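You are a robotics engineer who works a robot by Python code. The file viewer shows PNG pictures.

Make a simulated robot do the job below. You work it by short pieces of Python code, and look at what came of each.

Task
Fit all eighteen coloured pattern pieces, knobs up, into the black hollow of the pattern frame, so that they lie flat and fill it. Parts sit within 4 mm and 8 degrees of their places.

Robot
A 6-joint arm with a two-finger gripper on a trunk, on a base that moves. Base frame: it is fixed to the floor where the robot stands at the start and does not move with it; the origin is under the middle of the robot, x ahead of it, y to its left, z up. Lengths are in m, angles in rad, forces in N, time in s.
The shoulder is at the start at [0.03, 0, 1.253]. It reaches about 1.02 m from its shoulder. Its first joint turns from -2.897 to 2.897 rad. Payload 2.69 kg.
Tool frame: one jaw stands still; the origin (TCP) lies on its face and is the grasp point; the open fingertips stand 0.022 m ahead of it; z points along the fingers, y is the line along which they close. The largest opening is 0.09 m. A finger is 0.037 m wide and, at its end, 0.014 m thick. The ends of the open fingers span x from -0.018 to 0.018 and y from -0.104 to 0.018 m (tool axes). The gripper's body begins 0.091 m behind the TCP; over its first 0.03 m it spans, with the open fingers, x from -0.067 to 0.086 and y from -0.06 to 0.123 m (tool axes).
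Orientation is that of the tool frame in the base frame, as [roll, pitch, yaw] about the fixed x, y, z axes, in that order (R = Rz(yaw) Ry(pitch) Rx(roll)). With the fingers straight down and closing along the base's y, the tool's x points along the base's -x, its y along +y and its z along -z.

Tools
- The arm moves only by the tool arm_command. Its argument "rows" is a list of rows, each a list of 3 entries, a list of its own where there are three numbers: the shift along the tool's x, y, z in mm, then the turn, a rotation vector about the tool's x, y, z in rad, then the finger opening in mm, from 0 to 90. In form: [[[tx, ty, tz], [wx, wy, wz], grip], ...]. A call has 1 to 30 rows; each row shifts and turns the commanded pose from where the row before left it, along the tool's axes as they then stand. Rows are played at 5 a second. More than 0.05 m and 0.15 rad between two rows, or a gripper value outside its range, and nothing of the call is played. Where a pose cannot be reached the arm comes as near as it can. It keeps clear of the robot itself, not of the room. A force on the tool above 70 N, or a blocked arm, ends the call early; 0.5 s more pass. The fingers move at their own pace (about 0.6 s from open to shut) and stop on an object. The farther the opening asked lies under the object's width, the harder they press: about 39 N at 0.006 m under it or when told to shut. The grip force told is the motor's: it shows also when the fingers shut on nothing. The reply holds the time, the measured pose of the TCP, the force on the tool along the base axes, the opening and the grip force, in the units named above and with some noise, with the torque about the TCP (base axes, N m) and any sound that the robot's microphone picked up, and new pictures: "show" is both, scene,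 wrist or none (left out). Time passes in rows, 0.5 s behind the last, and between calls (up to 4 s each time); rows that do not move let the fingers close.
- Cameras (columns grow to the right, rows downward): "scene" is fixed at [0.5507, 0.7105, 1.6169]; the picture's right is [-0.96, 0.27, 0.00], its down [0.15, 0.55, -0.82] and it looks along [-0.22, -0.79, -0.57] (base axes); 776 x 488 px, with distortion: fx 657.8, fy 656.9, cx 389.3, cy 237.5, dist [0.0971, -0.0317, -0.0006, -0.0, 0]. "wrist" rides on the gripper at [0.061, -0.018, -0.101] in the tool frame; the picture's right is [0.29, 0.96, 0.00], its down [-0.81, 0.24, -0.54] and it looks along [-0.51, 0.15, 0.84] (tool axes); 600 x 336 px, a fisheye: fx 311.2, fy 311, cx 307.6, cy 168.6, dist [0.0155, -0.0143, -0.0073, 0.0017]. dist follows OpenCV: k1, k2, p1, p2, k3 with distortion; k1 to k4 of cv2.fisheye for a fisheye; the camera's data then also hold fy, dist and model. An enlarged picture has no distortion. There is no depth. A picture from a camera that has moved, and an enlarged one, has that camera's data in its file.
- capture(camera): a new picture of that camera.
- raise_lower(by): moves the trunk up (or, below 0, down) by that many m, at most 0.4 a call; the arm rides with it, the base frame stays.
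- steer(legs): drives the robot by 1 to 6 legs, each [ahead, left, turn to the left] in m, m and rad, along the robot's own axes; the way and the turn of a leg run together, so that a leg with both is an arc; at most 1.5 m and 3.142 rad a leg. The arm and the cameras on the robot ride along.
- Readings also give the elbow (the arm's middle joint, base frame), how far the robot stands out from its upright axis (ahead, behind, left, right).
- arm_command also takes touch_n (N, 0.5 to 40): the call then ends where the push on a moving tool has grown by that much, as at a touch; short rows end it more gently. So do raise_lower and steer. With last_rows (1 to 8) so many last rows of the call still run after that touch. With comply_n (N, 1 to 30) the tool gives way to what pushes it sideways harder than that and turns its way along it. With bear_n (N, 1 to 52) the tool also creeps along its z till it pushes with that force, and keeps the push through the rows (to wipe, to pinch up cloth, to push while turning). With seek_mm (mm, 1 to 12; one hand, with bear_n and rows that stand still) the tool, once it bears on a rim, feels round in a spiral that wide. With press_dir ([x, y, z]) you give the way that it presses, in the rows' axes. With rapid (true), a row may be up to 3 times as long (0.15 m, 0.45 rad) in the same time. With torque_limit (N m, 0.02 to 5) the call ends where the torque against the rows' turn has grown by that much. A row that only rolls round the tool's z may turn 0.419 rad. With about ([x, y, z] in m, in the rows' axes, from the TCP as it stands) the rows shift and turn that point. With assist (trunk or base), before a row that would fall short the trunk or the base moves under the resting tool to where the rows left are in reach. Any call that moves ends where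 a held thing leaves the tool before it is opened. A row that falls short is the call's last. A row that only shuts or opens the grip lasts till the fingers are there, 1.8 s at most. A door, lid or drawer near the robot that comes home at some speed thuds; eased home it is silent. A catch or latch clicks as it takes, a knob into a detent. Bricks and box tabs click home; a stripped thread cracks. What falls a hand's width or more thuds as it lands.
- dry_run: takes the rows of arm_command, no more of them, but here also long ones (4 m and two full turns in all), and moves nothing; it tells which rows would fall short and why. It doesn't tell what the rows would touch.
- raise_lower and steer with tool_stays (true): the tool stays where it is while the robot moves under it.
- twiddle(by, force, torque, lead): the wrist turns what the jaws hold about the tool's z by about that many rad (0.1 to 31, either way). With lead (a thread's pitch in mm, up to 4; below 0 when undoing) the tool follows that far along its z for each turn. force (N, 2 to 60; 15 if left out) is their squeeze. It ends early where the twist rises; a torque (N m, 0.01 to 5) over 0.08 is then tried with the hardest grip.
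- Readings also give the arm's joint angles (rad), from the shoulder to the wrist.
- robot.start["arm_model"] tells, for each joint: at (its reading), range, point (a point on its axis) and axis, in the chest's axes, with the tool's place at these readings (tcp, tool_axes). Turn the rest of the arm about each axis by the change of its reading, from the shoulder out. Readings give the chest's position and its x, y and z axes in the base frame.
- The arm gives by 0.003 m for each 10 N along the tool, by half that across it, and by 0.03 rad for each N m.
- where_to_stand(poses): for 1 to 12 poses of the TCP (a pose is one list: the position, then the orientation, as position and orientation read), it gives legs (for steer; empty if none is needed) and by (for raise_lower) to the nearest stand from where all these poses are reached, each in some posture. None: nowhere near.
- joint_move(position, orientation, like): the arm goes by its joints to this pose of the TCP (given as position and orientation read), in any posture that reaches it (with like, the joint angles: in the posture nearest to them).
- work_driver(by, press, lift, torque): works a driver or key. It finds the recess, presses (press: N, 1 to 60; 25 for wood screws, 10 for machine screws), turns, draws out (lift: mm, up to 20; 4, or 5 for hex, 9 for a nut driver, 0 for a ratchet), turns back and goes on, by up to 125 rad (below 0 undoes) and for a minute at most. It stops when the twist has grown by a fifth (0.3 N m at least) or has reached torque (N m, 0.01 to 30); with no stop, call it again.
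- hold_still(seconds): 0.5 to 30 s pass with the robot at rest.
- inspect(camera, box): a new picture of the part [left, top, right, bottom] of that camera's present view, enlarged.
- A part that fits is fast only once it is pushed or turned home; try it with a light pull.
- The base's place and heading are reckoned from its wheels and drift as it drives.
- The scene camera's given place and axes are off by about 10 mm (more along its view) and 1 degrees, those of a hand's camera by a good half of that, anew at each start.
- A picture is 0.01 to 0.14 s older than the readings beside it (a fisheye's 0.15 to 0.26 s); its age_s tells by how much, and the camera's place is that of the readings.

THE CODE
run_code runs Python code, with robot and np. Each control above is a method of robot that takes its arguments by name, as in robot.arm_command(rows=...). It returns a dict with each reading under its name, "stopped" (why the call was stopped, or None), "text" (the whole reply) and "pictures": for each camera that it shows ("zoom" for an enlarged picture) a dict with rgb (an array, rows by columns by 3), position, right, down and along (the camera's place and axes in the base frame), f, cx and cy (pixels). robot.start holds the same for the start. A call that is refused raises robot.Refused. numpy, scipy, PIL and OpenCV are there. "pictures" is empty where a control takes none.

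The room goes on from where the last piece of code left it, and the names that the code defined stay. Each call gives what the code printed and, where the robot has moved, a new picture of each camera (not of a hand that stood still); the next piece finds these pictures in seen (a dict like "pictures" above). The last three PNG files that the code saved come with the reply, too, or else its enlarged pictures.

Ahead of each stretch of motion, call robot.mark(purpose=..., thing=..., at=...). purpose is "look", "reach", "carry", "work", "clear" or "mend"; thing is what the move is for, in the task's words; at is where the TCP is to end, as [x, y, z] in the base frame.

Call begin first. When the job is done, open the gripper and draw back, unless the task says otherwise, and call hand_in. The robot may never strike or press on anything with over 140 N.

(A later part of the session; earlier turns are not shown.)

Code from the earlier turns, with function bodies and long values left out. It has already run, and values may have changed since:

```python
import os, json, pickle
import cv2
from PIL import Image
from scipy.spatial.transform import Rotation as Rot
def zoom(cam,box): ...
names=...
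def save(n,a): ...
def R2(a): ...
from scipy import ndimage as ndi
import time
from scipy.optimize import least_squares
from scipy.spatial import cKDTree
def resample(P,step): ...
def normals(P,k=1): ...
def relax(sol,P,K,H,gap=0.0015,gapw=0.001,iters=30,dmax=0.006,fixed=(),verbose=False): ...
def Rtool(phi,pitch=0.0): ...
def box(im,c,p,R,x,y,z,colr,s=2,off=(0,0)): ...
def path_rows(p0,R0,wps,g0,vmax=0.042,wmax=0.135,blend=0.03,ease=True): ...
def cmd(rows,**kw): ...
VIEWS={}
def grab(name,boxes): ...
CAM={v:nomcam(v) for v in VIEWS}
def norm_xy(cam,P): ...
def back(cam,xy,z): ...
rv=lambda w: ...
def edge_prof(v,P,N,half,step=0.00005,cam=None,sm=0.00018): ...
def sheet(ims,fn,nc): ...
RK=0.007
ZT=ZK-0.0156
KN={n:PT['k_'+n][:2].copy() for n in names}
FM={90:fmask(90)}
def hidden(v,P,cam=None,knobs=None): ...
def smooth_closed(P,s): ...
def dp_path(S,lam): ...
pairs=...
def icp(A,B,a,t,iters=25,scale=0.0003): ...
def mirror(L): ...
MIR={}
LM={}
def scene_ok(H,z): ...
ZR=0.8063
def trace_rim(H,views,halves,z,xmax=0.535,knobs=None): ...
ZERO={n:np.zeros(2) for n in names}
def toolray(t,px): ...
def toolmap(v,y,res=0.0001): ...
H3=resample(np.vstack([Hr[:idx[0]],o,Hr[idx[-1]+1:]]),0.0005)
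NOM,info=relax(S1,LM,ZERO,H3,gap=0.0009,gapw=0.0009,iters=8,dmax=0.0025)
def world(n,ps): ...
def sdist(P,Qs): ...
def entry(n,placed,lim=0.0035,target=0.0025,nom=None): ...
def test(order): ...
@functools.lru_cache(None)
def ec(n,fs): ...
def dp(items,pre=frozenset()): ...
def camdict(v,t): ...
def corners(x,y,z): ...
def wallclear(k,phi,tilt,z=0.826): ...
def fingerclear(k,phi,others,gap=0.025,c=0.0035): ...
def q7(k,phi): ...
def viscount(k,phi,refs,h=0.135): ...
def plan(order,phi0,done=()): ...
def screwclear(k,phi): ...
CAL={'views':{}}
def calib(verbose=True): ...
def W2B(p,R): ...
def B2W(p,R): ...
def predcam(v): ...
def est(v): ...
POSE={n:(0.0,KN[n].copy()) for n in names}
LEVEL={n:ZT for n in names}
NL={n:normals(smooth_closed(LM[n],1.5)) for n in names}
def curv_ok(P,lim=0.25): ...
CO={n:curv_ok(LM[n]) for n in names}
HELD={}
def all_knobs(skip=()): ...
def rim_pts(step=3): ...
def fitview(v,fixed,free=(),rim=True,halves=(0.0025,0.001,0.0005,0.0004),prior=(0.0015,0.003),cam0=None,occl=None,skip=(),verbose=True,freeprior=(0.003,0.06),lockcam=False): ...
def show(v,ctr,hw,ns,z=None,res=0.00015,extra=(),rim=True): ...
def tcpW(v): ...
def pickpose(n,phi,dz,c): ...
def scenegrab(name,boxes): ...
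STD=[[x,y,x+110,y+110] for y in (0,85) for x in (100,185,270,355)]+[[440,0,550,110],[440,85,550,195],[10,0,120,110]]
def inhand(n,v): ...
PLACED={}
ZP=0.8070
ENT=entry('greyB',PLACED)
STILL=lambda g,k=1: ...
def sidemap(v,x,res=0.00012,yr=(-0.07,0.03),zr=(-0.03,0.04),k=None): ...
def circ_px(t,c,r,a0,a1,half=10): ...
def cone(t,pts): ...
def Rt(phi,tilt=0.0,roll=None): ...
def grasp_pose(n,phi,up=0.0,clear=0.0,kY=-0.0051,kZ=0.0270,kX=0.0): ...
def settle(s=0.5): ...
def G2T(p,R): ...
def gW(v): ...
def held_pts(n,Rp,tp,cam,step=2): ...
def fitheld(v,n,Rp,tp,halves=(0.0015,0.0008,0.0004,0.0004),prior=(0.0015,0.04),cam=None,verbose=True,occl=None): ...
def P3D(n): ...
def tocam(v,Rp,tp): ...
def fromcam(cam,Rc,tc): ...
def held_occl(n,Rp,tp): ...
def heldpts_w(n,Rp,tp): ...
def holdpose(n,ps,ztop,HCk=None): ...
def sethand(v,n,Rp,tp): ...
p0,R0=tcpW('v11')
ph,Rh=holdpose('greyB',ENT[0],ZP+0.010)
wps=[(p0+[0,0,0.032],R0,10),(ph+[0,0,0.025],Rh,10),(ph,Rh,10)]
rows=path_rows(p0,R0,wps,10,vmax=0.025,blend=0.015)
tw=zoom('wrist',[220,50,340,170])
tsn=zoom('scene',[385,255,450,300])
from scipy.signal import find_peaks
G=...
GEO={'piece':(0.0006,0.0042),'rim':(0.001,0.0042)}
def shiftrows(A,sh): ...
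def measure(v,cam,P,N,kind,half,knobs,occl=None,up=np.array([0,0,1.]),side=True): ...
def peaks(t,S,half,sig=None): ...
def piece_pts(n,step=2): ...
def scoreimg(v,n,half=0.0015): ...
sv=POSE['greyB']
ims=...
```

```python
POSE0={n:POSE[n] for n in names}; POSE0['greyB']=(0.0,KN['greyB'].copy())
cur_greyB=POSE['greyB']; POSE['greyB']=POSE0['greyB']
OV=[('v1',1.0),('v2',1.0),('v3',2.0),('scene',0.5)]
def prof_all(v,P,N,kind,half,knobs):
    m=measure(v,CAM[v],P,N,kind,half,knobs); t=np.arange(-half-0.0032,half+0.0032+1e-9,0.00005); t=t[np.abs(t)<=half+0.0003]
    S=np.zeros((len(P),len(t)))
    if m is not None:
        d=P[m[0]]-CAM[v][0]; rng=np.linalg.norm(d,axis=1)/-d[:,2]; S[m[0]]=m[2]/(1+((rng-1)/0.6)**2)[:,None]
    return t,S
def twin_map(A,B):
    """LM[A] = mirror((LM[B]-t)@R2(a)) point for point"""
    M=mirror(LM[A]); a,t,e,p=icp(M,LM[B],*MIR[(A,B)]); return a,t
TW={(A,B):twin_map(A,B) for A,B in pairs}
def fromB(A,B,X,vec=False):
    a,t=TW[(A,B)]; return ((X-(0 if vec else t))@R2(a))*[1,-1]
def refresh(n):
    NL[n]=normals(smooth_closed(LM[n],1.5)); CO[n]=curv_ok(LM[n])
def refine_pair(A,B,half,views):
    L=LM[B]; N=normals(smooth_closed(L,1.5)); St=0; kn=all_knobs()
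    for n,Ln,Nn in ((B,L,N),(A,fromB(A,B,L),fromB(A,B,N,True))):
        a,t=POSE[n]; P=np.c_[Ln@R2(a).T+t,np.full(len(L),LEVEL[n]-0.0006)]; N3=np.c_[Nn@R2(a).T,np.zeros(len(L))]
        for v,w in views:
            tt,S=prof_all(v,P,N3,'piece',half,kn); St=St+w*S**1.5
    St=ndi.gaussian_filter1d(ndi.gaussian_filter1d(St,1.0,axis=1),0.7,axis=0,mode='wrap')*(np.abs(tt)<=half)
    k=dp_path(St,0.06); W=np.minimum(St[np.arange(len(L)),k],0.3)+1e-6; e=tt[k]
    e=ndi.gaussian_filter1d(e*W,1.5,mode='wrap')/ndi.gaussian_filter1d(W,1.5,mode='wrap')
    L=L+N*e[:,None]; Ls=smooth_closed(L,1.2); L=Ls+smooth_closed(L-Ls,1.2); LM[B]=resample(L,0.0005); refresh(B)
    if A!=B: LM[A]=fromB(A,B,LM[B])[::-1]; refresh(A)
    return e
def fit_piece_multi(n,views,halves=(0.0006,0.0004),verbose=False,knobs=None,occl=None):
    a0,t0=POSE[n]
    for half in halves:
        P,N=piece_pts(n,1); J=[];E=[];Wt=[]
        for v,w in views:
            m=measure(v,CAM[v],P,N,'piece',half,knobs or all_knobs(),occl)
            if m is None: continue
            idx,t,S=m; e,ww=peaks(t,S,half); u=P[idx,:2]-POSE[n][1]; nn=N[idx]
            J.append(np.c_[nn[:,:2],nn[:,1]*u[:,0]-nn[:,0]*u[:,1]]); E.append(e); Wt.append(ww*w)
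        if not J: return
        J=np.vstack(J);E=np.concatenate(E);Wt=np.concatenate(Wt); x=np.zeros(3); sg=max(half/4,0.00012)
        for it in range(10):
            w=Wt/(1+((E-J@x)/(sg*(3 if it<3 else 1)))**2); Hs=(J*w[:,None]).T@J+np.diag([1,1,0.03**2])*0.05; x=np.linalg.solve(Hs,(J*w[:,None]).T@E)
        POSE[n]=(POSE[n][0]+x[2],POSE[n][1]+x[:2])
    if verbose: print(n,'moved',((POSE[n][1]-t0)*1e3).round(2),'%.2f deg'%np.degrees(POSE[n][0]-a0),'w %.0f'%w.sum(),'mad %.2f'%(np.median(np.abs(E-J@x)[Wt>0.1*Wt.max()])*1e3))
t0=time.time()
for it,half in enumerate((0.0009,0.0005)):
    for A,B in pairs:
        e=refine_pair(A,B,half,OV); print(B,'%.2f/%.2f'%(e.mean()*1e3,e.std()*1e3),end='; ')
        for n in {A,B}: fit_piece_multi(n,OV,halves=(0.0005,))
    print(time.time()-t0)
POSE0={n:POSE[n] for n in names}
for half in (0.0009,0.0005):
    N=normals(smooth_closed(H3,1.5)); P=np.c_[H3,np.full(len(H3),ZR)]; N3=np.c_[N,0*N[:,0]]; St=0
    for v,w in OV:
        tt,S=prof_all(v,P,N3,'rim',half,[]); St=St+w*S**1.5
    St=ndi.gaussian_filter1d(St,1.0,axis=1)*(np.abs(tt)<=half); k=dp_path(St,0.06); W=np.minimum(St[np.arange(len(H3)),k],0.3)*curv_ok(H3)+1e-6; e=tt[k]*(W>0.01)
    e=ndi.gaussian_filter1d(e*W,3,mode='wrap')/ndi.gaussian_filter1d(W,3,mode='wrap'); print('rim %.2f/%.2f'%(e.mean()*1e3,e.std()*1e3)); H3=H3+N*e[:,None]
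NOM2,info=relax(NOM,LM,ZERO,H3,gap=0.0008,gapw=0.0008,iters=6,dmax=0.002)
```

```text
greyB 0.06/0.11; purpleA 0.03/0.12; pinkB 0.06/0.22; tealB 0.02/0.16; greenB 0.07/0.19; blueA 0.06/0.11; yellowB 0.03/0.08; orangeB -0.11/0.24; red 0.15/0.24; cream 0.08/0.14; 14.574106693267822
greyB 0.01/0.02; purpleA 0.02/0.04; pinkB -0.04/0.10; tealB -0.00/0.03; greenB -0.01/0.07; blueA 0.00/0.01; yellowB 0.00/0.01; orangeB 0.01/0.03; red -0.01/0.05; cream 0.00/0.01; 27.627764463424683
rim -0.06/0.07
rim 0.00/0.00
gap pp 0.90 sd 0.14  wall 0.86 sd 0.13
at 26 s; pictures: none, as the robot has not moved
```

```python
NOM=NOM2; WN={n:world(n,NOM[n]) for n in names}
NB=['pinkB','yellowB','greyA','tealB','orangeB','blueB','red']
POSE['greyB']=cur_greyB
for v in ('v8','v9','v10'):
    fitview(v,NB,['greyB'],skip=['greyB'],prior=(0.003,0.005))
    p,R=gW(v); print('   foot',(Rtool(np.radians(190)).T@(np.r_[POSE['greyB'][1],ZT]-p)*1e3).round(2))
def held_pts(n,Rp,tp,cam,step=1):
    m=CO[n].copy(); m[np.arange(len(m))%step!=0]=False
    P=np.c_[LM[n][m],np.full(m.sum(),-0.0006)]; N=np.c_[NL[n][m],np.zeros(m.sum())]
    c=Rp.T@(cam[0]-tp); a0=np.arctan2(c[1],c[0]); out=[(P,N,'piece')]
    a=a0+np.radians(np.linspace(-80,80,33)); U=np.c_[np.cos(a),np.sin(a),0*a]; out.append((U*RK,U,'foot'))
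    a=a0+np.pi+np.radians(np.linspace(-85,85,35)); U=np.c_[np.cos(a),np.sin(a),0*a]; out.append((U*RK+[0,0,0.0152],U,'top'))
    return out
def fitheld(vs,n,Rp,tp,halves=(0.0015,0.0008,0.0004,0.0004),prior=(0.0007,0.04),verbose=True):
    if isinstance(vs,str): vs=[vs]
    R0_,t0_=Rp.copy(),tp.copy()
    for half in halves:
        obs=[]
        for v in vs:
          cam=CAM[v]; wr=not v.startswith('scene')
          for Pl,Nl,kind in held_pts(n,Rp,tp,cam):
            P=Pl@Rp.T+tp; N=Nl@Rp.T
            if kind=='piece':
                m=measure(v,cam,P,N,'piece',half,[np.r_[tp+Rp[:,2]*0.016]],VIEWS[v].get('occl'),up=Rp[:,2])
                if m is None: continue
                idx,t,S=m; e,w=peaks(t,S,half); w=w*0.5*(1 if wr else 0.4)
            else:
                if not wr: continue
                sv=VIEWS[v]['g']; VIEWS[v]['g']='tight'
                idx=np.nonzero(~hidden(v,P,cam)&~hidden(v,P+N*0.0004,cam))[0]; VIEWS[v]['g']=sv
                if len(idx)<3: continue
                t,c,g,ok=edge_prof(v,P[idx],N[idx],half+0.0005,cam=cam,sm=0.00012); S=np.sqrt(g/200.)*ok[:,None]; e,w=peaks(t,S,half,sig=half)
            k=w>0.02
            if k.sum()>=3: obs.append((kind+('' if wr else 'S'),norm_xy(cam,P[idx][k]+N[idx][k]*e[k,None]),Pl[idx][k],Nl[idx][k],w[k],cam))
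        sg=max(half/5,0.0001)
        def un(x): return rv(x[3:])@Rp,tp+x[:3]
        def res(x,split=False):
            R,t=un(x); r=[]
            for kind,xy,P,N,w,cam in obs:
                cl=(R.T@(cam[0]-t),R.T@cam[1])
                e=((back(cl,xy,P[:,2])-P)*N).sum(1); r.append(e if split else np.sign(e)*np.sqrt(np.log1p((e/sg)**2)*w)*0.5)
            if split: return r
            piv=np.array([0,0,0.014])
            return np.concatenate(r+[(t+R@piv-t0_-R0_@piv)/prior[0],Rot.from_matrix(R@R0_.T).as_rotvec()/prior[1]])
        s=least_squares(res,np.zeros(6),x_scale=[1e-3]*3+[0.03]*3,max_nfev=30); rs=res(s.x,True); Rp,tp=un(s.x)
    sd=np.sqrt(np.diag(np.linalg.inv(s.jac.T@s.jac)))
    if verbose: print('held',n,'moved',((tp-t0_)*1e3).round(2),np.degrees(Rot.from_matrix(Rp@R0_.T).as_rotvec()).round(2),'sd',(sd[:3]*1e3).round(2),np.degrees(sd[3:]).round(2),' '.join('%s:%d %.2f/%.2f'%(o[0],o[4].sum(),np.median(e)*1e3,np.median(np.abs(e))*1e3) for o,e in zip(obs,rs)))
    return Rp,tp
m=np.zeros((536,800),np.uint8)
for poly in ([(324,97),(345,95),(365,120),(379,161),(403,170),(416,212),(470,345),(299,345),(300,160),(312,130)],[(255,75),(273,76),(286,92),(286,112),(280,140),(270,170),(236,212),(222,210),(170,240),(140,290),(142,345),(-10,345),(8,210),(70,165),(170,108),(215,87)]): cv2.fillPoly(m,[np.array(poly,np.int32)+100],1)
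FM['tight']=m
n='greyB'
Rp,tp=fitheld('v10',n,*P3D(n)); sethand('v10',n,*P3D(n))
Rq,tq=fromcam(predcam('v12'),*HELD['cam'])
fitview('v12',['pinkB','blueB'],skip=['greyB'],occl=held_occl('greyB',Rq,tq),prior=(0.002,0.003))
Rq,tq=fitheld('v12',n,*fromcam(CAM['v12'],*HELD['cam'])); print('normal',np.degrees(Rq[:2,2]).round(2),tq.round(4))
save('a.png',show('v12',tq[:2]+[-0.01,0],0.06,[],z=tq[2],res=0.0001,extra=[(heldpts_w(n,Rq,tq),(255,0,0))]))
print('reach error',((tcpW('v12')[0]-ph)*1e3).round(2),(Rot.from_matrix(tcpW('v12')[1]@Rh.T).as_rotvec()*1e3).round(1))
```

```text
v8 cam-pred [-0.39 -0.26  0.93] [ 0.9 -0.5  1.7] sd [0.18 0.12 0.06 0.58 1.26 0.32]
   pinkB:114 0.02/0.02 yellowB:116 0.00/0.02 greyA:24 0.02/0.03 tealB:40 0.02/0.03 greyB:43 -0.00/0.01 rim:60 -0.02/0.03
   greyB moved [ 0.58 -2.2 ] 0.60 deg sd [0.07 0.09] 0.25
   foot [-1.16 -7.58 41.59]
v9 cam-pred [-0.28 -0.49 -0.77] [-0.4  1.9  1.8] sd [0.18 0.11 0.07 0.62 1.36 0.36]
   pinkB:109 0.02/0.02 yellowB:134 0.01/0.02 greyA:21 0.02/0.02 tealB:25 0.04/0.04 greyB:29 0.01/0.01 rim:40 -0.04/0.04
   greyB moved [0.02 0.05] -0.02 deg sd [0.08 0.19] 0.34
   foot [-0.38 -5.29 31.  ]
v10 cam-pred [-0.97 -0.58  0.39] [-1.4  1.3  2.4] sd [0.17 0.1  0.07 0.57 1.38 0.38]
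   pinkB:109 0.02/0.02 yellowB:122 0.00/0.02 greyA:20 0.02/0.02 tealB:23 0.03/0.03 greyB:28 -0.00/0.02 rim:37 -0.03/0.03
   greyB moved [-0.88  2.47] -0.49 deg sd [0.08 0.13] 0.35
   foot [ 1.07 -3.35 27.56]
held greyB moved [-0.27 -0.04  1.08] [1.35 1.17 0.19] sd [0.06 0.11 0.16] [0.67 0.3  0.19] piece:62 0.00/0.01 foot:6 -0.00/0.03 top:17 0.01/0.02
v12 cam-pred [-1.7  -1.39  0.  ] [-0.6  0.8  2.2] sd [0.24 0.33 0.22 2.22 1.89 0.51]
   pinkB:62 -0.01/0.01 blueB:4 -0.01/0.01 rim:77 0.00/0.01
held greyB moved [-0.29 -0.78  1.54] [ 0.43  0.57 -0.27] sd [0.07 0.15 0.25] [0.85 0.52 0.23] piece:63 0.01/0.02 foot:8 -0.05/0.06 top:14 0.02/0.03
normal [ 0.95 -0.46] [ 0.2649 -0.2255  0.8181]
reach error [-1.96  0.69 -0.5 ] [-2.2  7.3  0.9]
at 26 s; pictures: a.png
```

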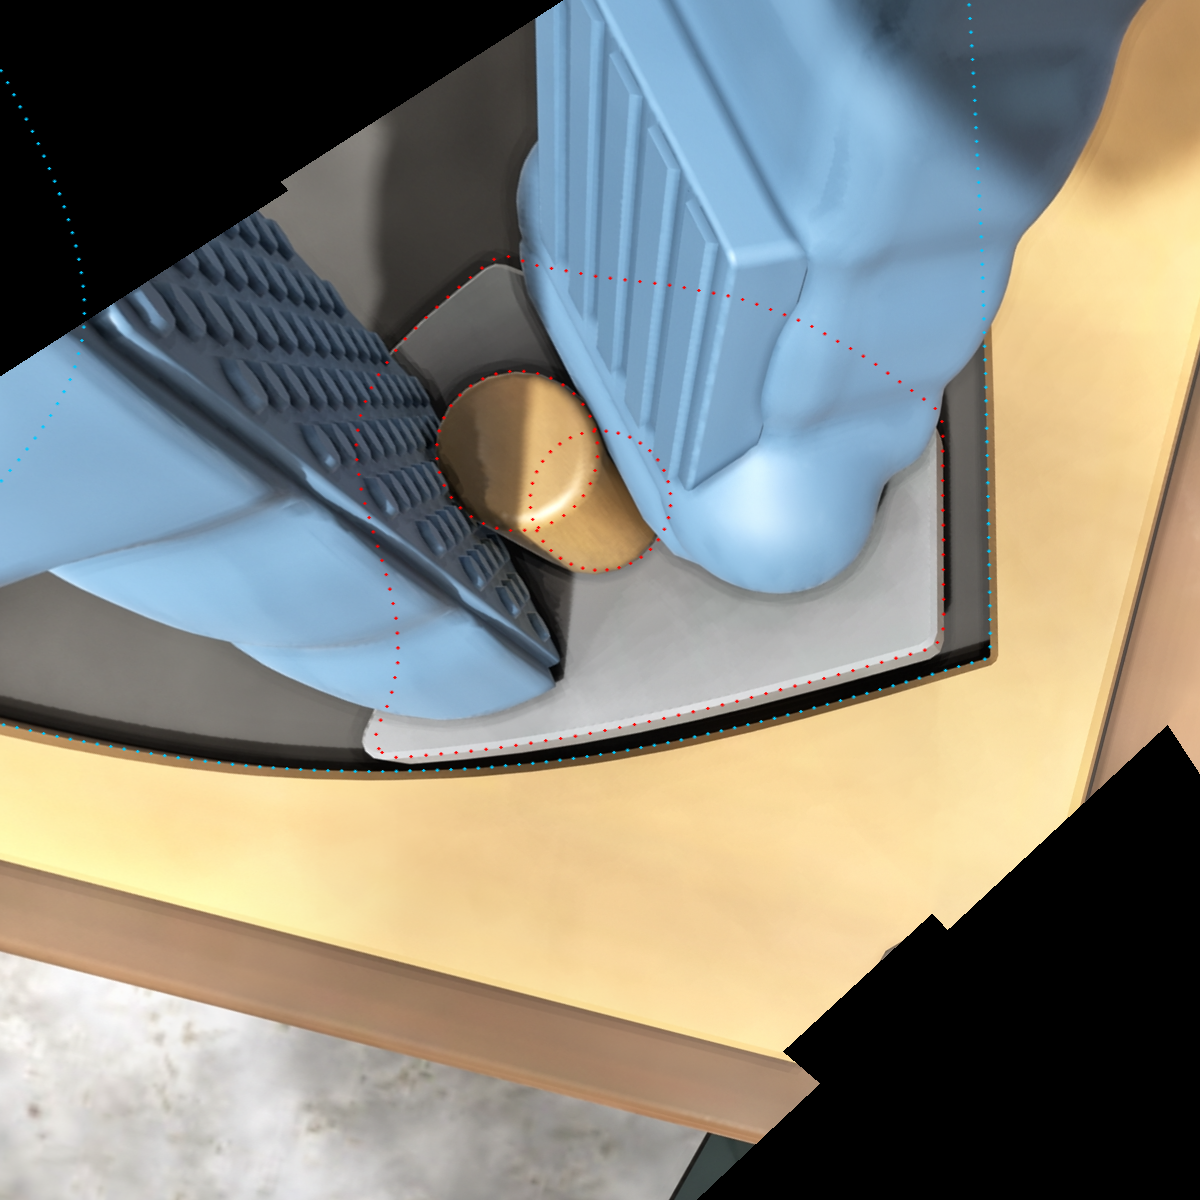

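```python
scenegrab('scene12',[[385,255,450,300]])
ims=[]
for v in ('v9','v10'):
    sv=POSE['greyB']
    if v=='v9': POSE['greyB']=(sv[0]+np.radians(0.49),sv[1]-[-0.00088,0.00247])
    ims.append(show(v,POSE['greyB'][1]+[-0.005,-0.005],0.036,['greyB'],z=ZT,res=0.00009,rim=False,extra=[(heldpts_w(n,*P3D(n)),(255,0,0))])); POSE['greyB']=sv
ims.append(show('scene12',tq[:2],0.045,[],z=tq[2],res=0.0001125,extra=[(heldpts_w(n,Rq,tq),(255,0,0))]))
sv=POSE['greyB']; POSE['greyB']=POSE0['greyB']; ims.append(show('v3',POSE['greyB'][1]+[-0.005,-0.005],0.036,['greyB'],z=ZT,res=0.00009,rim=False,extra=[(heldpts_w(n,*P3D(n)),(255,0,0))])); POSE['greyB']=sv
sheet(ims,'a.png',2)
```

```text
at 26 s; pictures: a.png
```

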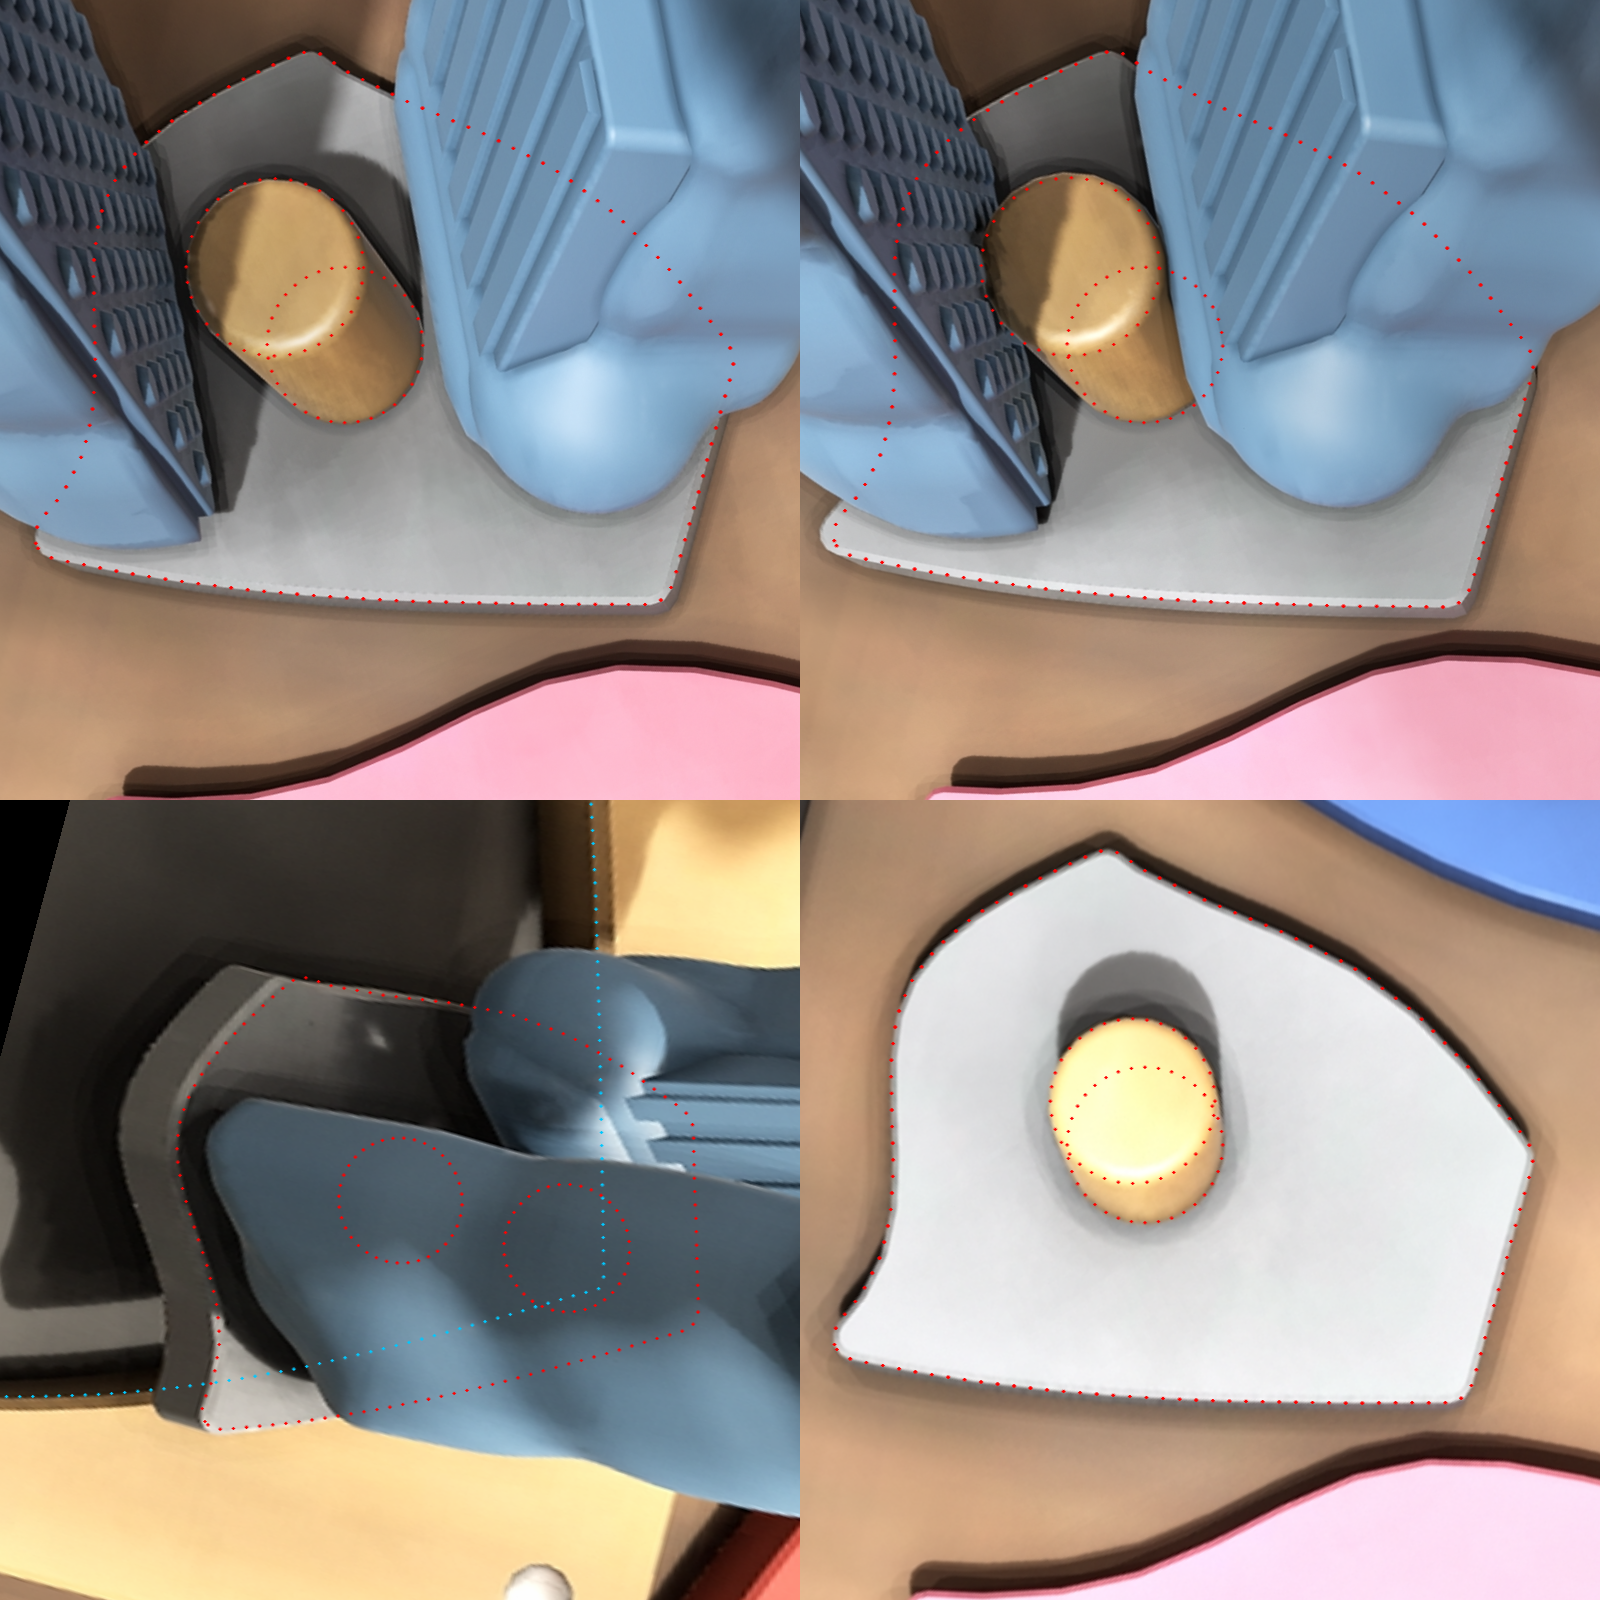

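```python
GB=[((-0.0195,0.0195),(-0.001,0.016),(-0.03,0.0268)),((-0.021,0.021),(-0.001,0.027),(-0.1,-0.015)),((-0.025,0.025),(-0.036,-0.012),(-0.005,0.022)),((-0.021,0.021),(-0.065,-0.015),(-0.1,0.0)),
    ((-0.07,0.03),(0.03,0.125),(-0.18,-0.06)),((-0.05,0.05),(-0.065,0.05),(-0.4,-0.07)),((0.04,0.09),(-0.045,0.005),(-0.14,-0.085))]
def grip_occl(pg,Rg):
    def f(P,cam):
        o=(P-pg)@Rg; d=Rg.T@(cam[0]-pg)-o; bad=np.zeros(len(P),bool)
        for b in GB:
            lo=(np.array([a[0] for a in b])-o)/d; hi=(np.array([a[1] for a in b])-o)/d
            tn=np.minimum(lo,hi).max(1); tf=np.maximum(lo,hi).min(1); bad|=(tf>np.maximum(tn,0))
        return bad
    return f
def held_pts(n,Rp,tp,cam,step=1):
    P=np.c_[LM[n],np.full(len(LM[n]),-0.0006)]; N=np.c_[NL[n],np.zeros(len(P))]
    k=np.r_[np.arange(len(P)),np.nonzero(~CO[n])[0]]; P,N=P[k],N[k]
    c=Rp.T@(cam[0]-tp); a0=np.arctan2(c[1],c[0]); out=[(P,N,'piece')]
    a=a0+np.radians(np.linspace(-80,80,33)); U=np.c_[np.cos(a),np.sin(a),0*a]; out.append((U*RK,U,'foot'))
    a=a0+np.pi+np.radians(np.linspace(-85,85,35)); U=np.c_[np.cos(a),np.sin(a),0*a]; out.append((U*RK+[0,0,0.0153],U,'top'))
    return out
VIEWS['scene12']['occl']=grip_occl(*gW('v12'))
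VIEWS['v12']['g']='tight'
Ri,ti=fromcam(CAM['v12'],*HELD['cam']); Rg=gW('v12')[1]
for roll in (0,3,6):
    Rr=rv(Rg[:,0]*np.radians(-roll)); piv=ti+Ri[:,2]*0.014
    for vs in (['v12'],['v12','scene12']):
        Rq,tq=fitheld(vs,n,Rr@Ri,piv+Rr@(ti-piv),halves=(0.002,0.0012,0.0007,0.0004),prior=(0.0015,0.1)); print('   normal',np.degrees(Rq[:2,2]).round(2),tq.round(4))
sheet([show('v12',tq[:2]+[-0.005,0],0.04,[],z=tq[2],res=0.0001,extra=[(heldpts_w(n,Rq,tq),(255,0,0))]),show('scene12',tq[:2],0.04,[],z=tq[2],res=0.0001,extra=[(heldpts_w(n,Rq,tq),(255,0,0))])],'a.png',2)
```

```text
held greyB moved [-0.45 -0.59  1.7 ] [2.99 3.08 0.31] sd [0.04 0.09 0.2 ] [0.4  0.2  0.14] piece:95 -0.00/0.01 foot:8 0.02/0.08 top:4 0.00/0.03
   normal [ 3.47 -3.01] [ 0.2648 -0.2253  0.8182]
held greyB moved [-0.45  0.2   0.88] [2.37 2.23 0.02] sd [0.03 0.04 0.07] [0.23 0.11 0.1 ] piece:96 -0.01/0.02 foot:11 0.05/0.06 top:18 -0.00/0.02 pieceS:27 0.02/0.04
   normal [ 2.61 -2.4 ] [ 0.2648 -0.2245  0.8174]
held greyB moved [-0.11 -1.21  1.6 ] [0.46 1.72 0.38] sd [0.04 0.1  0.21] [0.42 0.2  0.14] piece:96 -0.00/0.02 foot:8 0.01/0.09 top:4 0.01/0.05
   normal [ 3.48 -3.15] [ 0.2648 -0.2252  0.8182]
held greyB moved [-0.11 -0.45  0.85] [-0.27  0.88  0.07] sd [0.03 0.04 0.07] [0.24 0.11 0.1 ] piece:96 -0.01/0.01 foot:11 0.05/0.06 top:17 0.00/0.01 pieceS:25 0.02/0.04
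   normal [ 2.63 -2.43] [ 0.2648 -0.2245  0.8174]
held greyB moved [ 0.22 -1.85  1.53] [-2.19  0.34  0.42] sd [0.04 0.09 0.2 ] [0.4  0.2  0.14] piece:95 -0.00/0.02 foot:9 0.05/0.08 top:9 -0.01/0.12
   normal [ 3.46 -3.16] [ 0.2648 -0.2252  0.8181]
held greyB moved [ 0.22 -1.1   0.8 ] [-2.95 -0.48  0.11] sd [0.03 0.04 0.07] [0.23 0.11 0.1 ] piece:96 -0.01/0.01 foot:11 0.05/0.06 top:17 0.00/0.01 pieceS:25 0.02/0.04
   normal [ 2.63 -2.42] [ 0.2648 -0.2245  0.8174]
at 26 s; pictures: a.png
```

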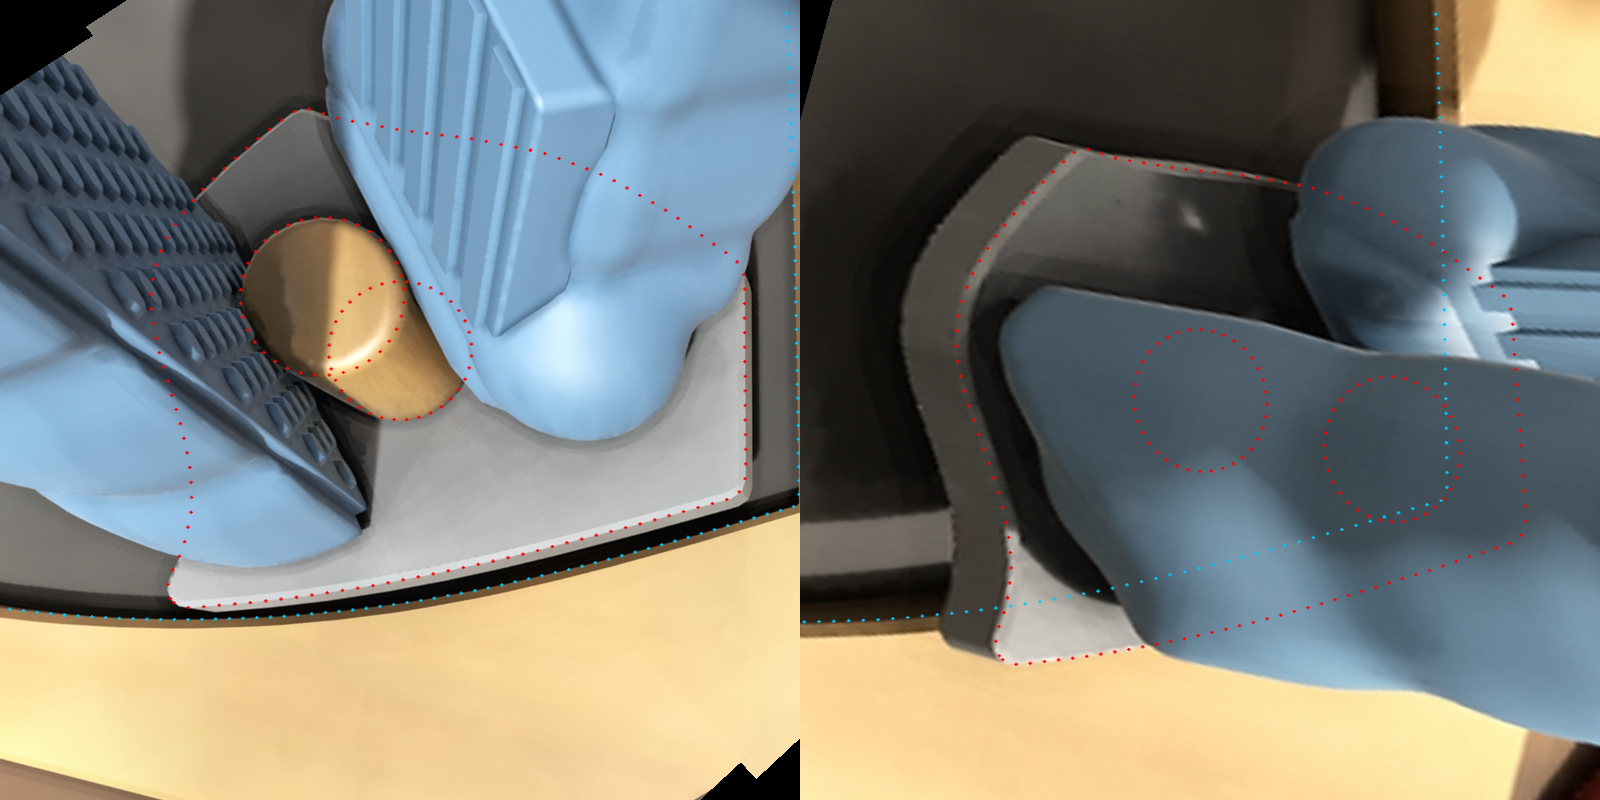

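```python
def final_pose(n,placed,gap=0.0006,gapw=0.0006,pull=0.03,nom=None):
    nom=nom or NOM[n]; Qs=[resample(H3,0.0002)]+[resample(world(m,ps),0.0002) for m,ps in placed.items()]
    Q=np.vstack(Qs); N=np.vstack([normals(q,2) for q in Qs]); isw=np.arange(len(Q))<len(Qs[0]); tr=cKDTree(Q); rad=np.sqrt((LM[n]**2).sum(1).mean())
    P=world(n,nom); d,k=tr.query(P); Np=NL[n]@R2(nom[0]).T; use=(d<0.003)&((Np*N[k]).sum(1)<-0.9)&CO[n]
    def gaps(x):
        P=world(n,(nom[0]+x[2]*1e-3/rad,nom[1]+x[:2]*1e-3))[use]; d,k=tr.query(P); return ((P-Q[k])*N[k]).sum(1)*1e3,np.where(isw[k],gapw,gap)*1e3
    def res(x):
        g,t=gaps(x); e=g-t; return np.r_[np.where(e<0,e*3,e)/np.sqrt(use.sum()),x*np.sqrt(pull)*[1,1,2]]
    x=least_squares(res,np.zeros(3),diff_step=None,x_scale=1,jac='3-point').x; g,_=gaps(x)
    return (nom[0]+x[2]*1e-3/rad,nom[1]+x[:2]*1e-3),x,g.min(),g.max()
for v in ('v8','v9','v10','v12'): CAL['views'][v]=[0.0006]*3+[0.0015]*3
CAL['views'].pop('v6'); calib()
sethand('v12',n,Rq,tq)
ENT=entry(n,PLACED); FIN=final_pose(n,PLACED); print(ENT[1:],FIN[1:])
ZP=0.8072
p0,R0=tcpW('v12')
w1=holdpose(n,ENT[0],ZP+0.0075); w2=holdpose(n,ENT[0],ZP+0.002); w3=holdpose(n,FIN[0],ZP+0.001); w4=holdpose(n,FIN[0],ZP-0.0006)
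rows=path_rows(p0,R0,[(*w1,10)],10,vmax=0.003,wmax=0.03,ease=False)+path_rows(*w1,[(*w2,10),(*w3,10),(*w4,10)],10,vmax=0.0018,blend=0,ease=False)
print(len(rows))
r=cmd(rows,touch_n=4); settle()
ts=grab('v13',STD); VIEWS['v13']['g']='tight'; scenegrab('scene13',[[385,255,450,300]])
def look_held(v,vs,n,others,hw=0.045,prior=(0.001,0.04),fn='a.png'):
    Rq,tq=fromcam(predcam(v),*HELD['cam'])
    fitview(v,others,skip=[n],occl=held_occl(n,Rq,tq),prior=(0.0015,0.003))
    if vs: VIEWS[vs]['occl']=grip_occl(*gW(v))
    Rq,tq=fitheld([v]+([vs] if vs else []),n,*fromcam(CAM[v],*HELD['cam']),halves=(0.002,0.0012,0.0007,0.0004),prior=prior)
    print('   normal',np.degrees(Rq[:2,2]).round(2),'knob',tq.round(4),'yaw %.2f'%np.degrees(np.arctan2(Rq[1,0],Rq[0,0])))
    ex=[(heldpts_w(n,Rq,tq),(255,0,0) if n!='red' else (0,0,255))]; res=hw/400
    sheet([show(u,tq[:2],hw,[m for m in others if np.linalg.norm(POSE[m][1]-tq[:2])<0.15],z=tq[2],res=res,extra=ex) for u in [v]+([vs] if vs else [])],fn,2)
    return Rq,tq
Rq,tq=look_held('v13','scene13',n,['pinkB','blueB'])
print('final error',((tq[:2]-FIN[0][1])*1e3).round(2),np.degrees(np.arctan2(Rq[1,0],Rq[0,0])-FIN[0][0]).round(2),'tool',((tcpW('v13')[0]-w4[0])*1e3).round(2),(Rot.from_matrix(tcpW('v13')[1]@w4[1].T).as_rotvec()*1e3).round(1))
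```

```text
he [ 0.0575 -0.0187 -0.1019] [-6.3  2.1  7.3] Y [-1.9  2.2  1.3  1.1 -0.2 -2.3 -1.3] rms [0.5  0.64 0.65 1.08 0.57 0.73]
(np.float64(2.784917832459861), np.float64(0.7450618819526762), array([ 1.69044277,  2.08742201, -0.14638266])) (array([-0.2362116 , -0.15637918,  0.01443263]), np.float64(0.5860672765561298), np.float64(0.6564201889237994))
9
t 28.3 p [0.2635, -0.2207, 0.834] rpy [2.979, 0.026, -2.663] F [0.8, 0.2, 2.8] gap 0.0127 gf 20.6 stopped: None
t 28.8 p [0.2632, -0.2208, 0.834] rpy [2.979, 0.024, -2.663] F [1.0, 0.5, 2.2] gap 0.0127 gf 20.8 stopped: None
v13 cam-pred [ 0.32 -0.61  0.07] [-0.4  0.4  0. ] sd [0.22 0.36 0.29 2.   2.09 0.83]
   pinkB:58 -0.00/0.01 blueB:4 -0.02/0.02 rim:24 0.00/0.02
held greyB moved [-0.15 -0.02  0.15] [ 0.04  0.35 -0.  ] sd [0.03 0.05 0.08] [0.25 0.12 0.11] piece:96 -0.02/0.03 foot:13 0.05/0.09 top:18 -0.03/0.03 pieceS:23 -0.01/0.07
   normal [-0.02  0.21] knob [ 0.2653 -0.228   0.8073] yaw 16.66
final error [-0.05 -0.39] 0.25 tool [-0.09 -0.27  0.55] [-4.2 -6.5  4.3]
at 29 s; pictures: scene, wrist, a.png
```

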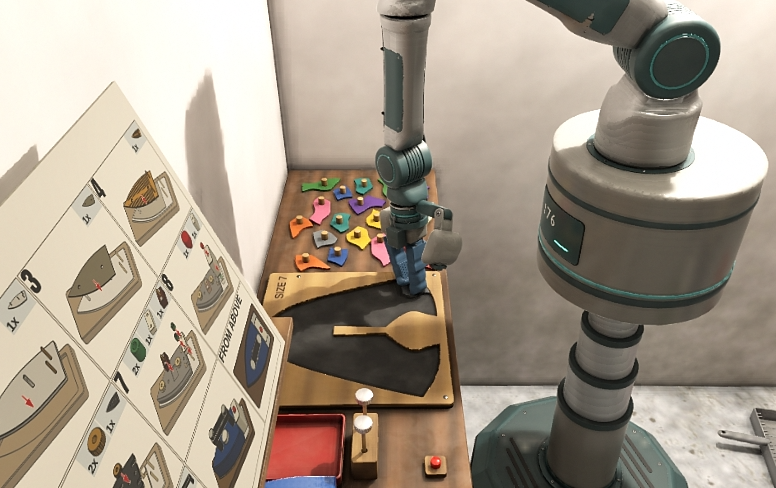

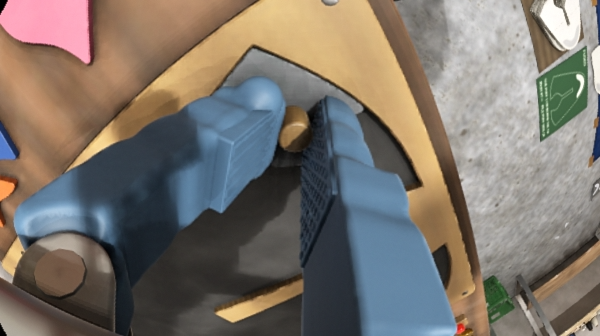

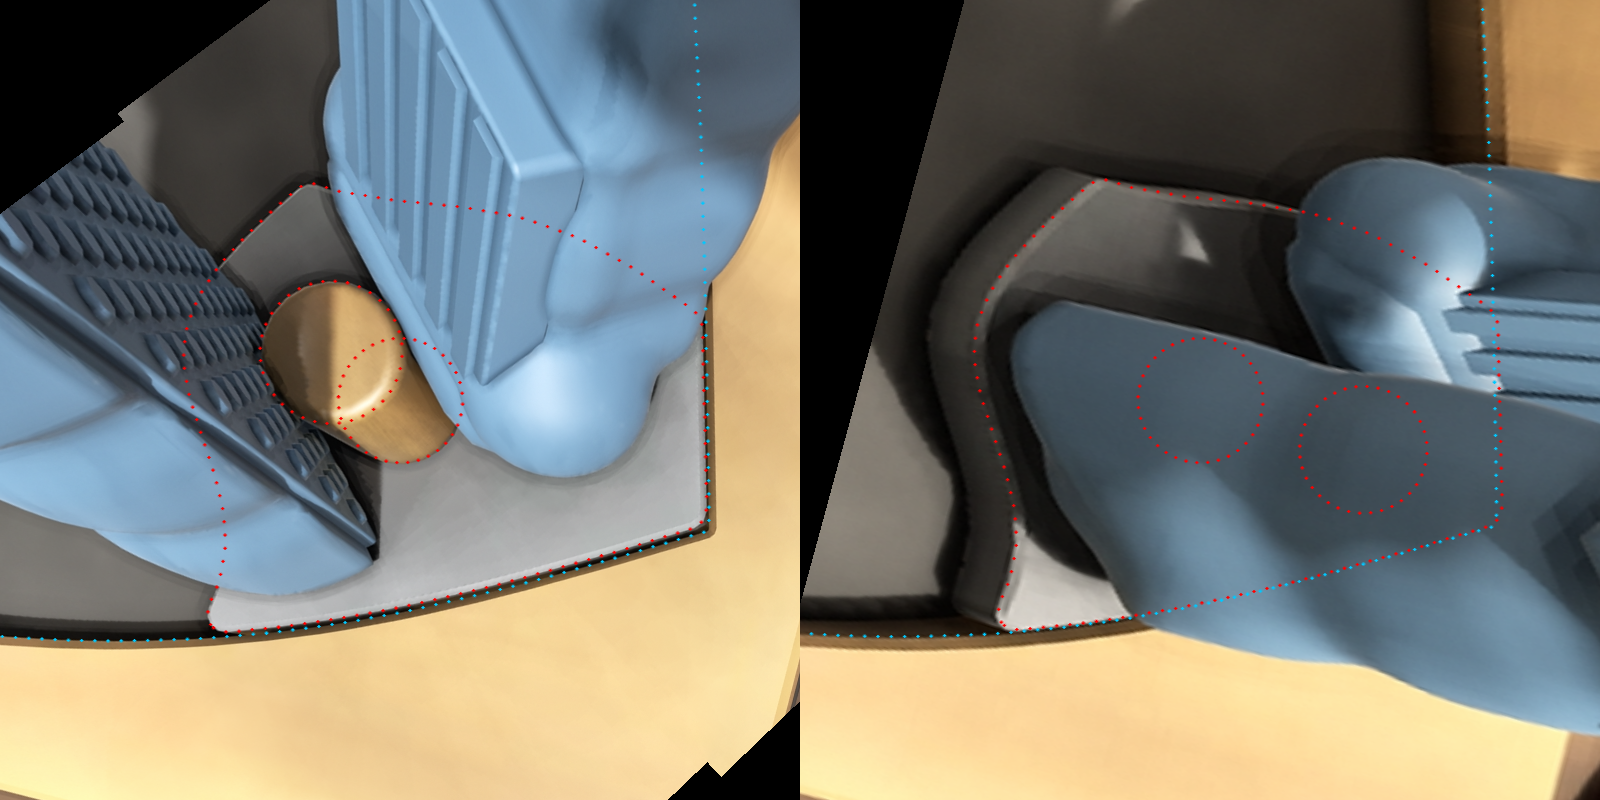

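```python
CAL['views']['v13']=[0.0006]*3+[0.0015]*3
POSE[n]=(np.arctan2(Rq[1,0],Rq[0,0]),tq[:2].copy()); ZP=0.8073; LEVEL[n]=ZP
def gripview(t,pg,Rg,boxes,s=1.6):
    im=cv2.resize(t['rgb'],None,fx=s,fy=s,interpolation=cv2.INTER_CUBIC); c=camdict('scene',t)
    for b in boxes: box(im,c,pg,Rg,*b,(255,0,0),s)
    return im
PARTS=[((-0.067,0.02),(0.04,0.123),(-0.075,-0.17)),((0.05,0.086),(-0.042,0.0),(-0.088,-0.135)),((-0.042,0.035),(-0.062,-0.02),(-0.07,-0.15)),((-0.04,0.04),(-0.04,0.04),(-0.17,-0.171))]
Zg=zoom('scene',[330,135,490,300])
save('a.png',gripview(Zg,*gW('v13'),PARTS)[:,300:1000])
save('b.png',np.hstack([gripview(G,CAM['start'][0]-CAM['start'][1]@HEG[1].T@HEG[0],CAM['start'][1]@HEG[1].T,PARTS)[:,200:900],gripview(r_v1:={**zoom('scene',[370,0,530,140]),'rgb':np.array(Image.open([ 'pics/'+f for f in sorted(os.listdir('pics')) if f.startswith('044')][0]).convert('RGB'))} if False else gripview(Zg,*gW('v13'),[])[:,300:1000]]) if False else gripview(G,*gW('start'),PARTS)[:,200:900])
```

```text
Traceback (most recent call last):
  File "code67", line 11
    save('b.png',np.hstack([gripview(G,CAM['start'][0]-CAM['start'][1]@HEG[1].T@HEG[0],CAM['start'][1]@HEG[1].T,PARTS)[:,200:900],gripview(r_v1:={**zoom('scene',[370,0,530,140]),'rgb':np.array(Image.open([ 'pics/'+f for f in sorted(os.listdir('pics')) if f.startswith('044')][0]).convert('RGB'))} if False else gripview(Zg,*gW('v13'),[])[:,300:1000]]) if False else gripview(G,*gW('start'),PARTS)[:,200:900])
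                                                                                                                                                                                                                                                                                                                                                             ^
SyntaxError: closing parenthesis ']' does not match opening parenthesis '('
at 29 s; pictures: none, as the robot has not moved
```

```python
CAL['views']['v13']=[0.0006]*3+[0.0015]*3
POSE[n]=(np.arctan2(Rq[1,0],Rq[0,0]),tq[:2].copy()); ZP=0.8073; LEVEL[n]=ZP
def gripview(t,pg,Rg,boxes,s=1.6):
    im=cv2.resize(t['rgb'],None,fx=s,fy=s,interpolation=cv2.INTER_CUBIC); c=camdict('scene',t)
    for b in boxes: box(im,c,pg,Rg,*b,(255,0,0),s)
    return im
PARTS=[((-0.067,0.02),(0.04,0.123),(-0.075,-0.17)),((0.05,0.086),(-0.042,0.0),(-0.088,-0.135)),((-0.042,0.035),(-0.062,-0.02),(-0.07,-0.15)),((-0.04,0.04),(-0.04,0.04),(-0.17,-0.171))]
Zg=zoom('scene',[330,135,490,300])
save('a.png',np.hstack([gripview(Zg,*gW('v13'),PARTS)[:,300:1000],gripview(G,*gW('start'),PARTS)[:,200:900]]))
save('b.png',zoom('scene',[350,135,480,260])['rgb'])
```

```text
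Traceback (most recent call last):
  File "code68", line 10, in <module>
    save('a.png',np.hstack([gripview(Zg,*gW('v13'),PARTS)[:,300:1000],gripview(G,*gW('start'),PARTS)[:,200:900]]))
                                                                      ~~~~~~~~^^^^^^^^^^^^^^^^^^^^^^
  File "code68", line 5, in gripview
    im=cv2.resize(t['rgb'],None,fx=s,fy=s,interpolation=cv2.INTER_CUBIC); c=camdict('scene',t)
                  ~^^^^^^^
IndexError: only integers, slices (`:`), ellipsis (`...`), numpy.newaxis (`None`) and integer or boolean arrays are valid indices
at 29 s; pictures: 322_zoom.png
```

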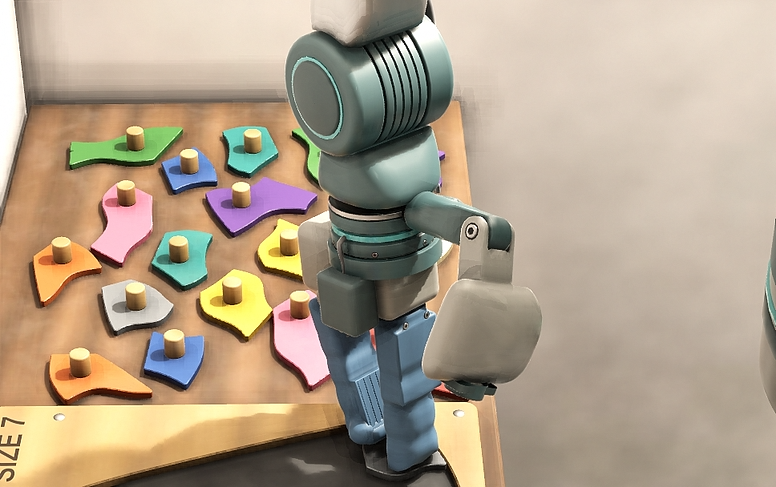

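```python
G0=zoom('scene',[440,0,620,115]); G0['rgb']=np.array(Image.open('pics/022_zoom.png').convert('RGB'))
fs=[f for f in sorted(os.listdir('pics')) if 'zoom' in f and 40<int(f[:3])<50]; print([(f,Image.open('pics/'+f).size) for f in fs])
f1=[f for f in fs if Image.open('pics/'+f).size==(776,487)][0]
G1=zoom('scene',[370,0,530,140]); G1['rgb']=np.array(Image.open('pics/'+f1).convert('RGB'))
save('a.png',np.hstack([gripview(Zg,*gW('v13'),PARTS)[:,380:960],gripview(G0,*gW('start'),PARTS)[:,280:860],gripview(G1,*gW('v1'),PARTS)[:,260:840]]))
```

```text
Traceback (most recent call last):
  File "code69", line 3, in <module>
    fs=[f for f in sorted(os.listdir('pics')) if 'zoom' in f and 40<int(f[:3])<50]; print([(f,Image.open('pics/'+f).size) for f in fs])
                                                                                              ~~~~~~~~~~^^^^^^^^^^^
PIL.UnidentifiedImageError: cannot identify image file 'pics/045_zoom.json'
at 29 s; pictures: 323_zoom.png
```

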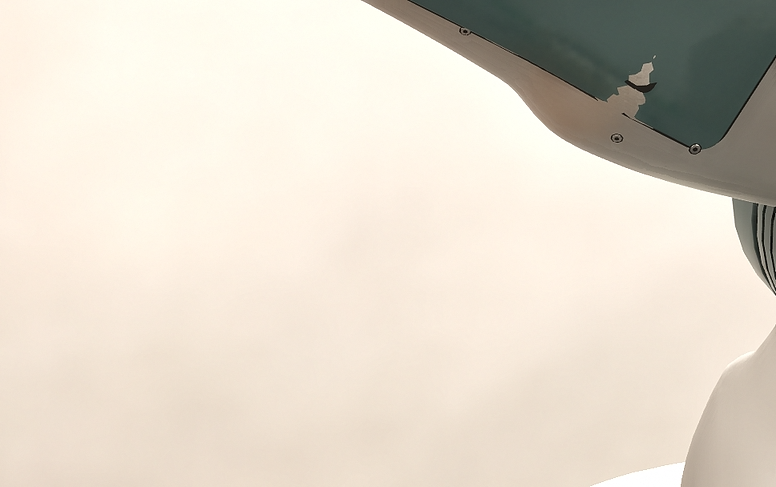

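```python
fs=[f for f in sorted(os.listdir('pics')) if f.endswith('zoom.png') and 40<int(f[:3])<50]
f1=[f for f in fs if Image.open('pics/'+f).size==(776,487)][0]
G1=zoom('scene',[370,0,530,140]); G1['rgb']=np.array(Image.open('pics/'+f1).convert('RGB'))
save('a.png',np.hstack([gripview(Zg,*gW('v13'),PARTS)[:,380:960],gripview(G0,*gW('start'),PARTS)[:,280:860],gripview(G1,*gW('v1'),PARTS)[:,260:840]]))
```

```text
Traceback (most recent call last):
  File "code70", line 3, in <module>
    f1=[f for f in fs if Image.open('pics/'+f).size==(776,487)][0]
       ~~~~~~~~~~~~~~~~~~~~~~~~~~~~~~~~~~~~~~~~~~~~~~~~~~~~~~~~^^^
IndexError: list index out of range
at 29 s; pictures: none, as the robot has not moved
```

```python
fs=[f for f in sorted(os.listdir('pics')) if f.endswith('zoom.png') and 25<int(f[:3])<70]
f1=[f for f in fs if Image.open('pics/'+f).size==(776,487)]; print(f1); f1=f1[0]
G1=zoom('scene',[370,0,530,140]); G1['rgb']=np.array(Image.open('pics/'+f1).convert('RGB'))
save('a.png',np.hstack([gripview(Zg,*gW('v13'),PARTS)[:,380:960],gripview(G0,*gW('start'),PARTS)[:,280:860],gripview(G1,*gW('v1'),PARTS)[:,260:840]]))
```

```text
['063_zoom.png']
at 29 s; pictures: a.png
```

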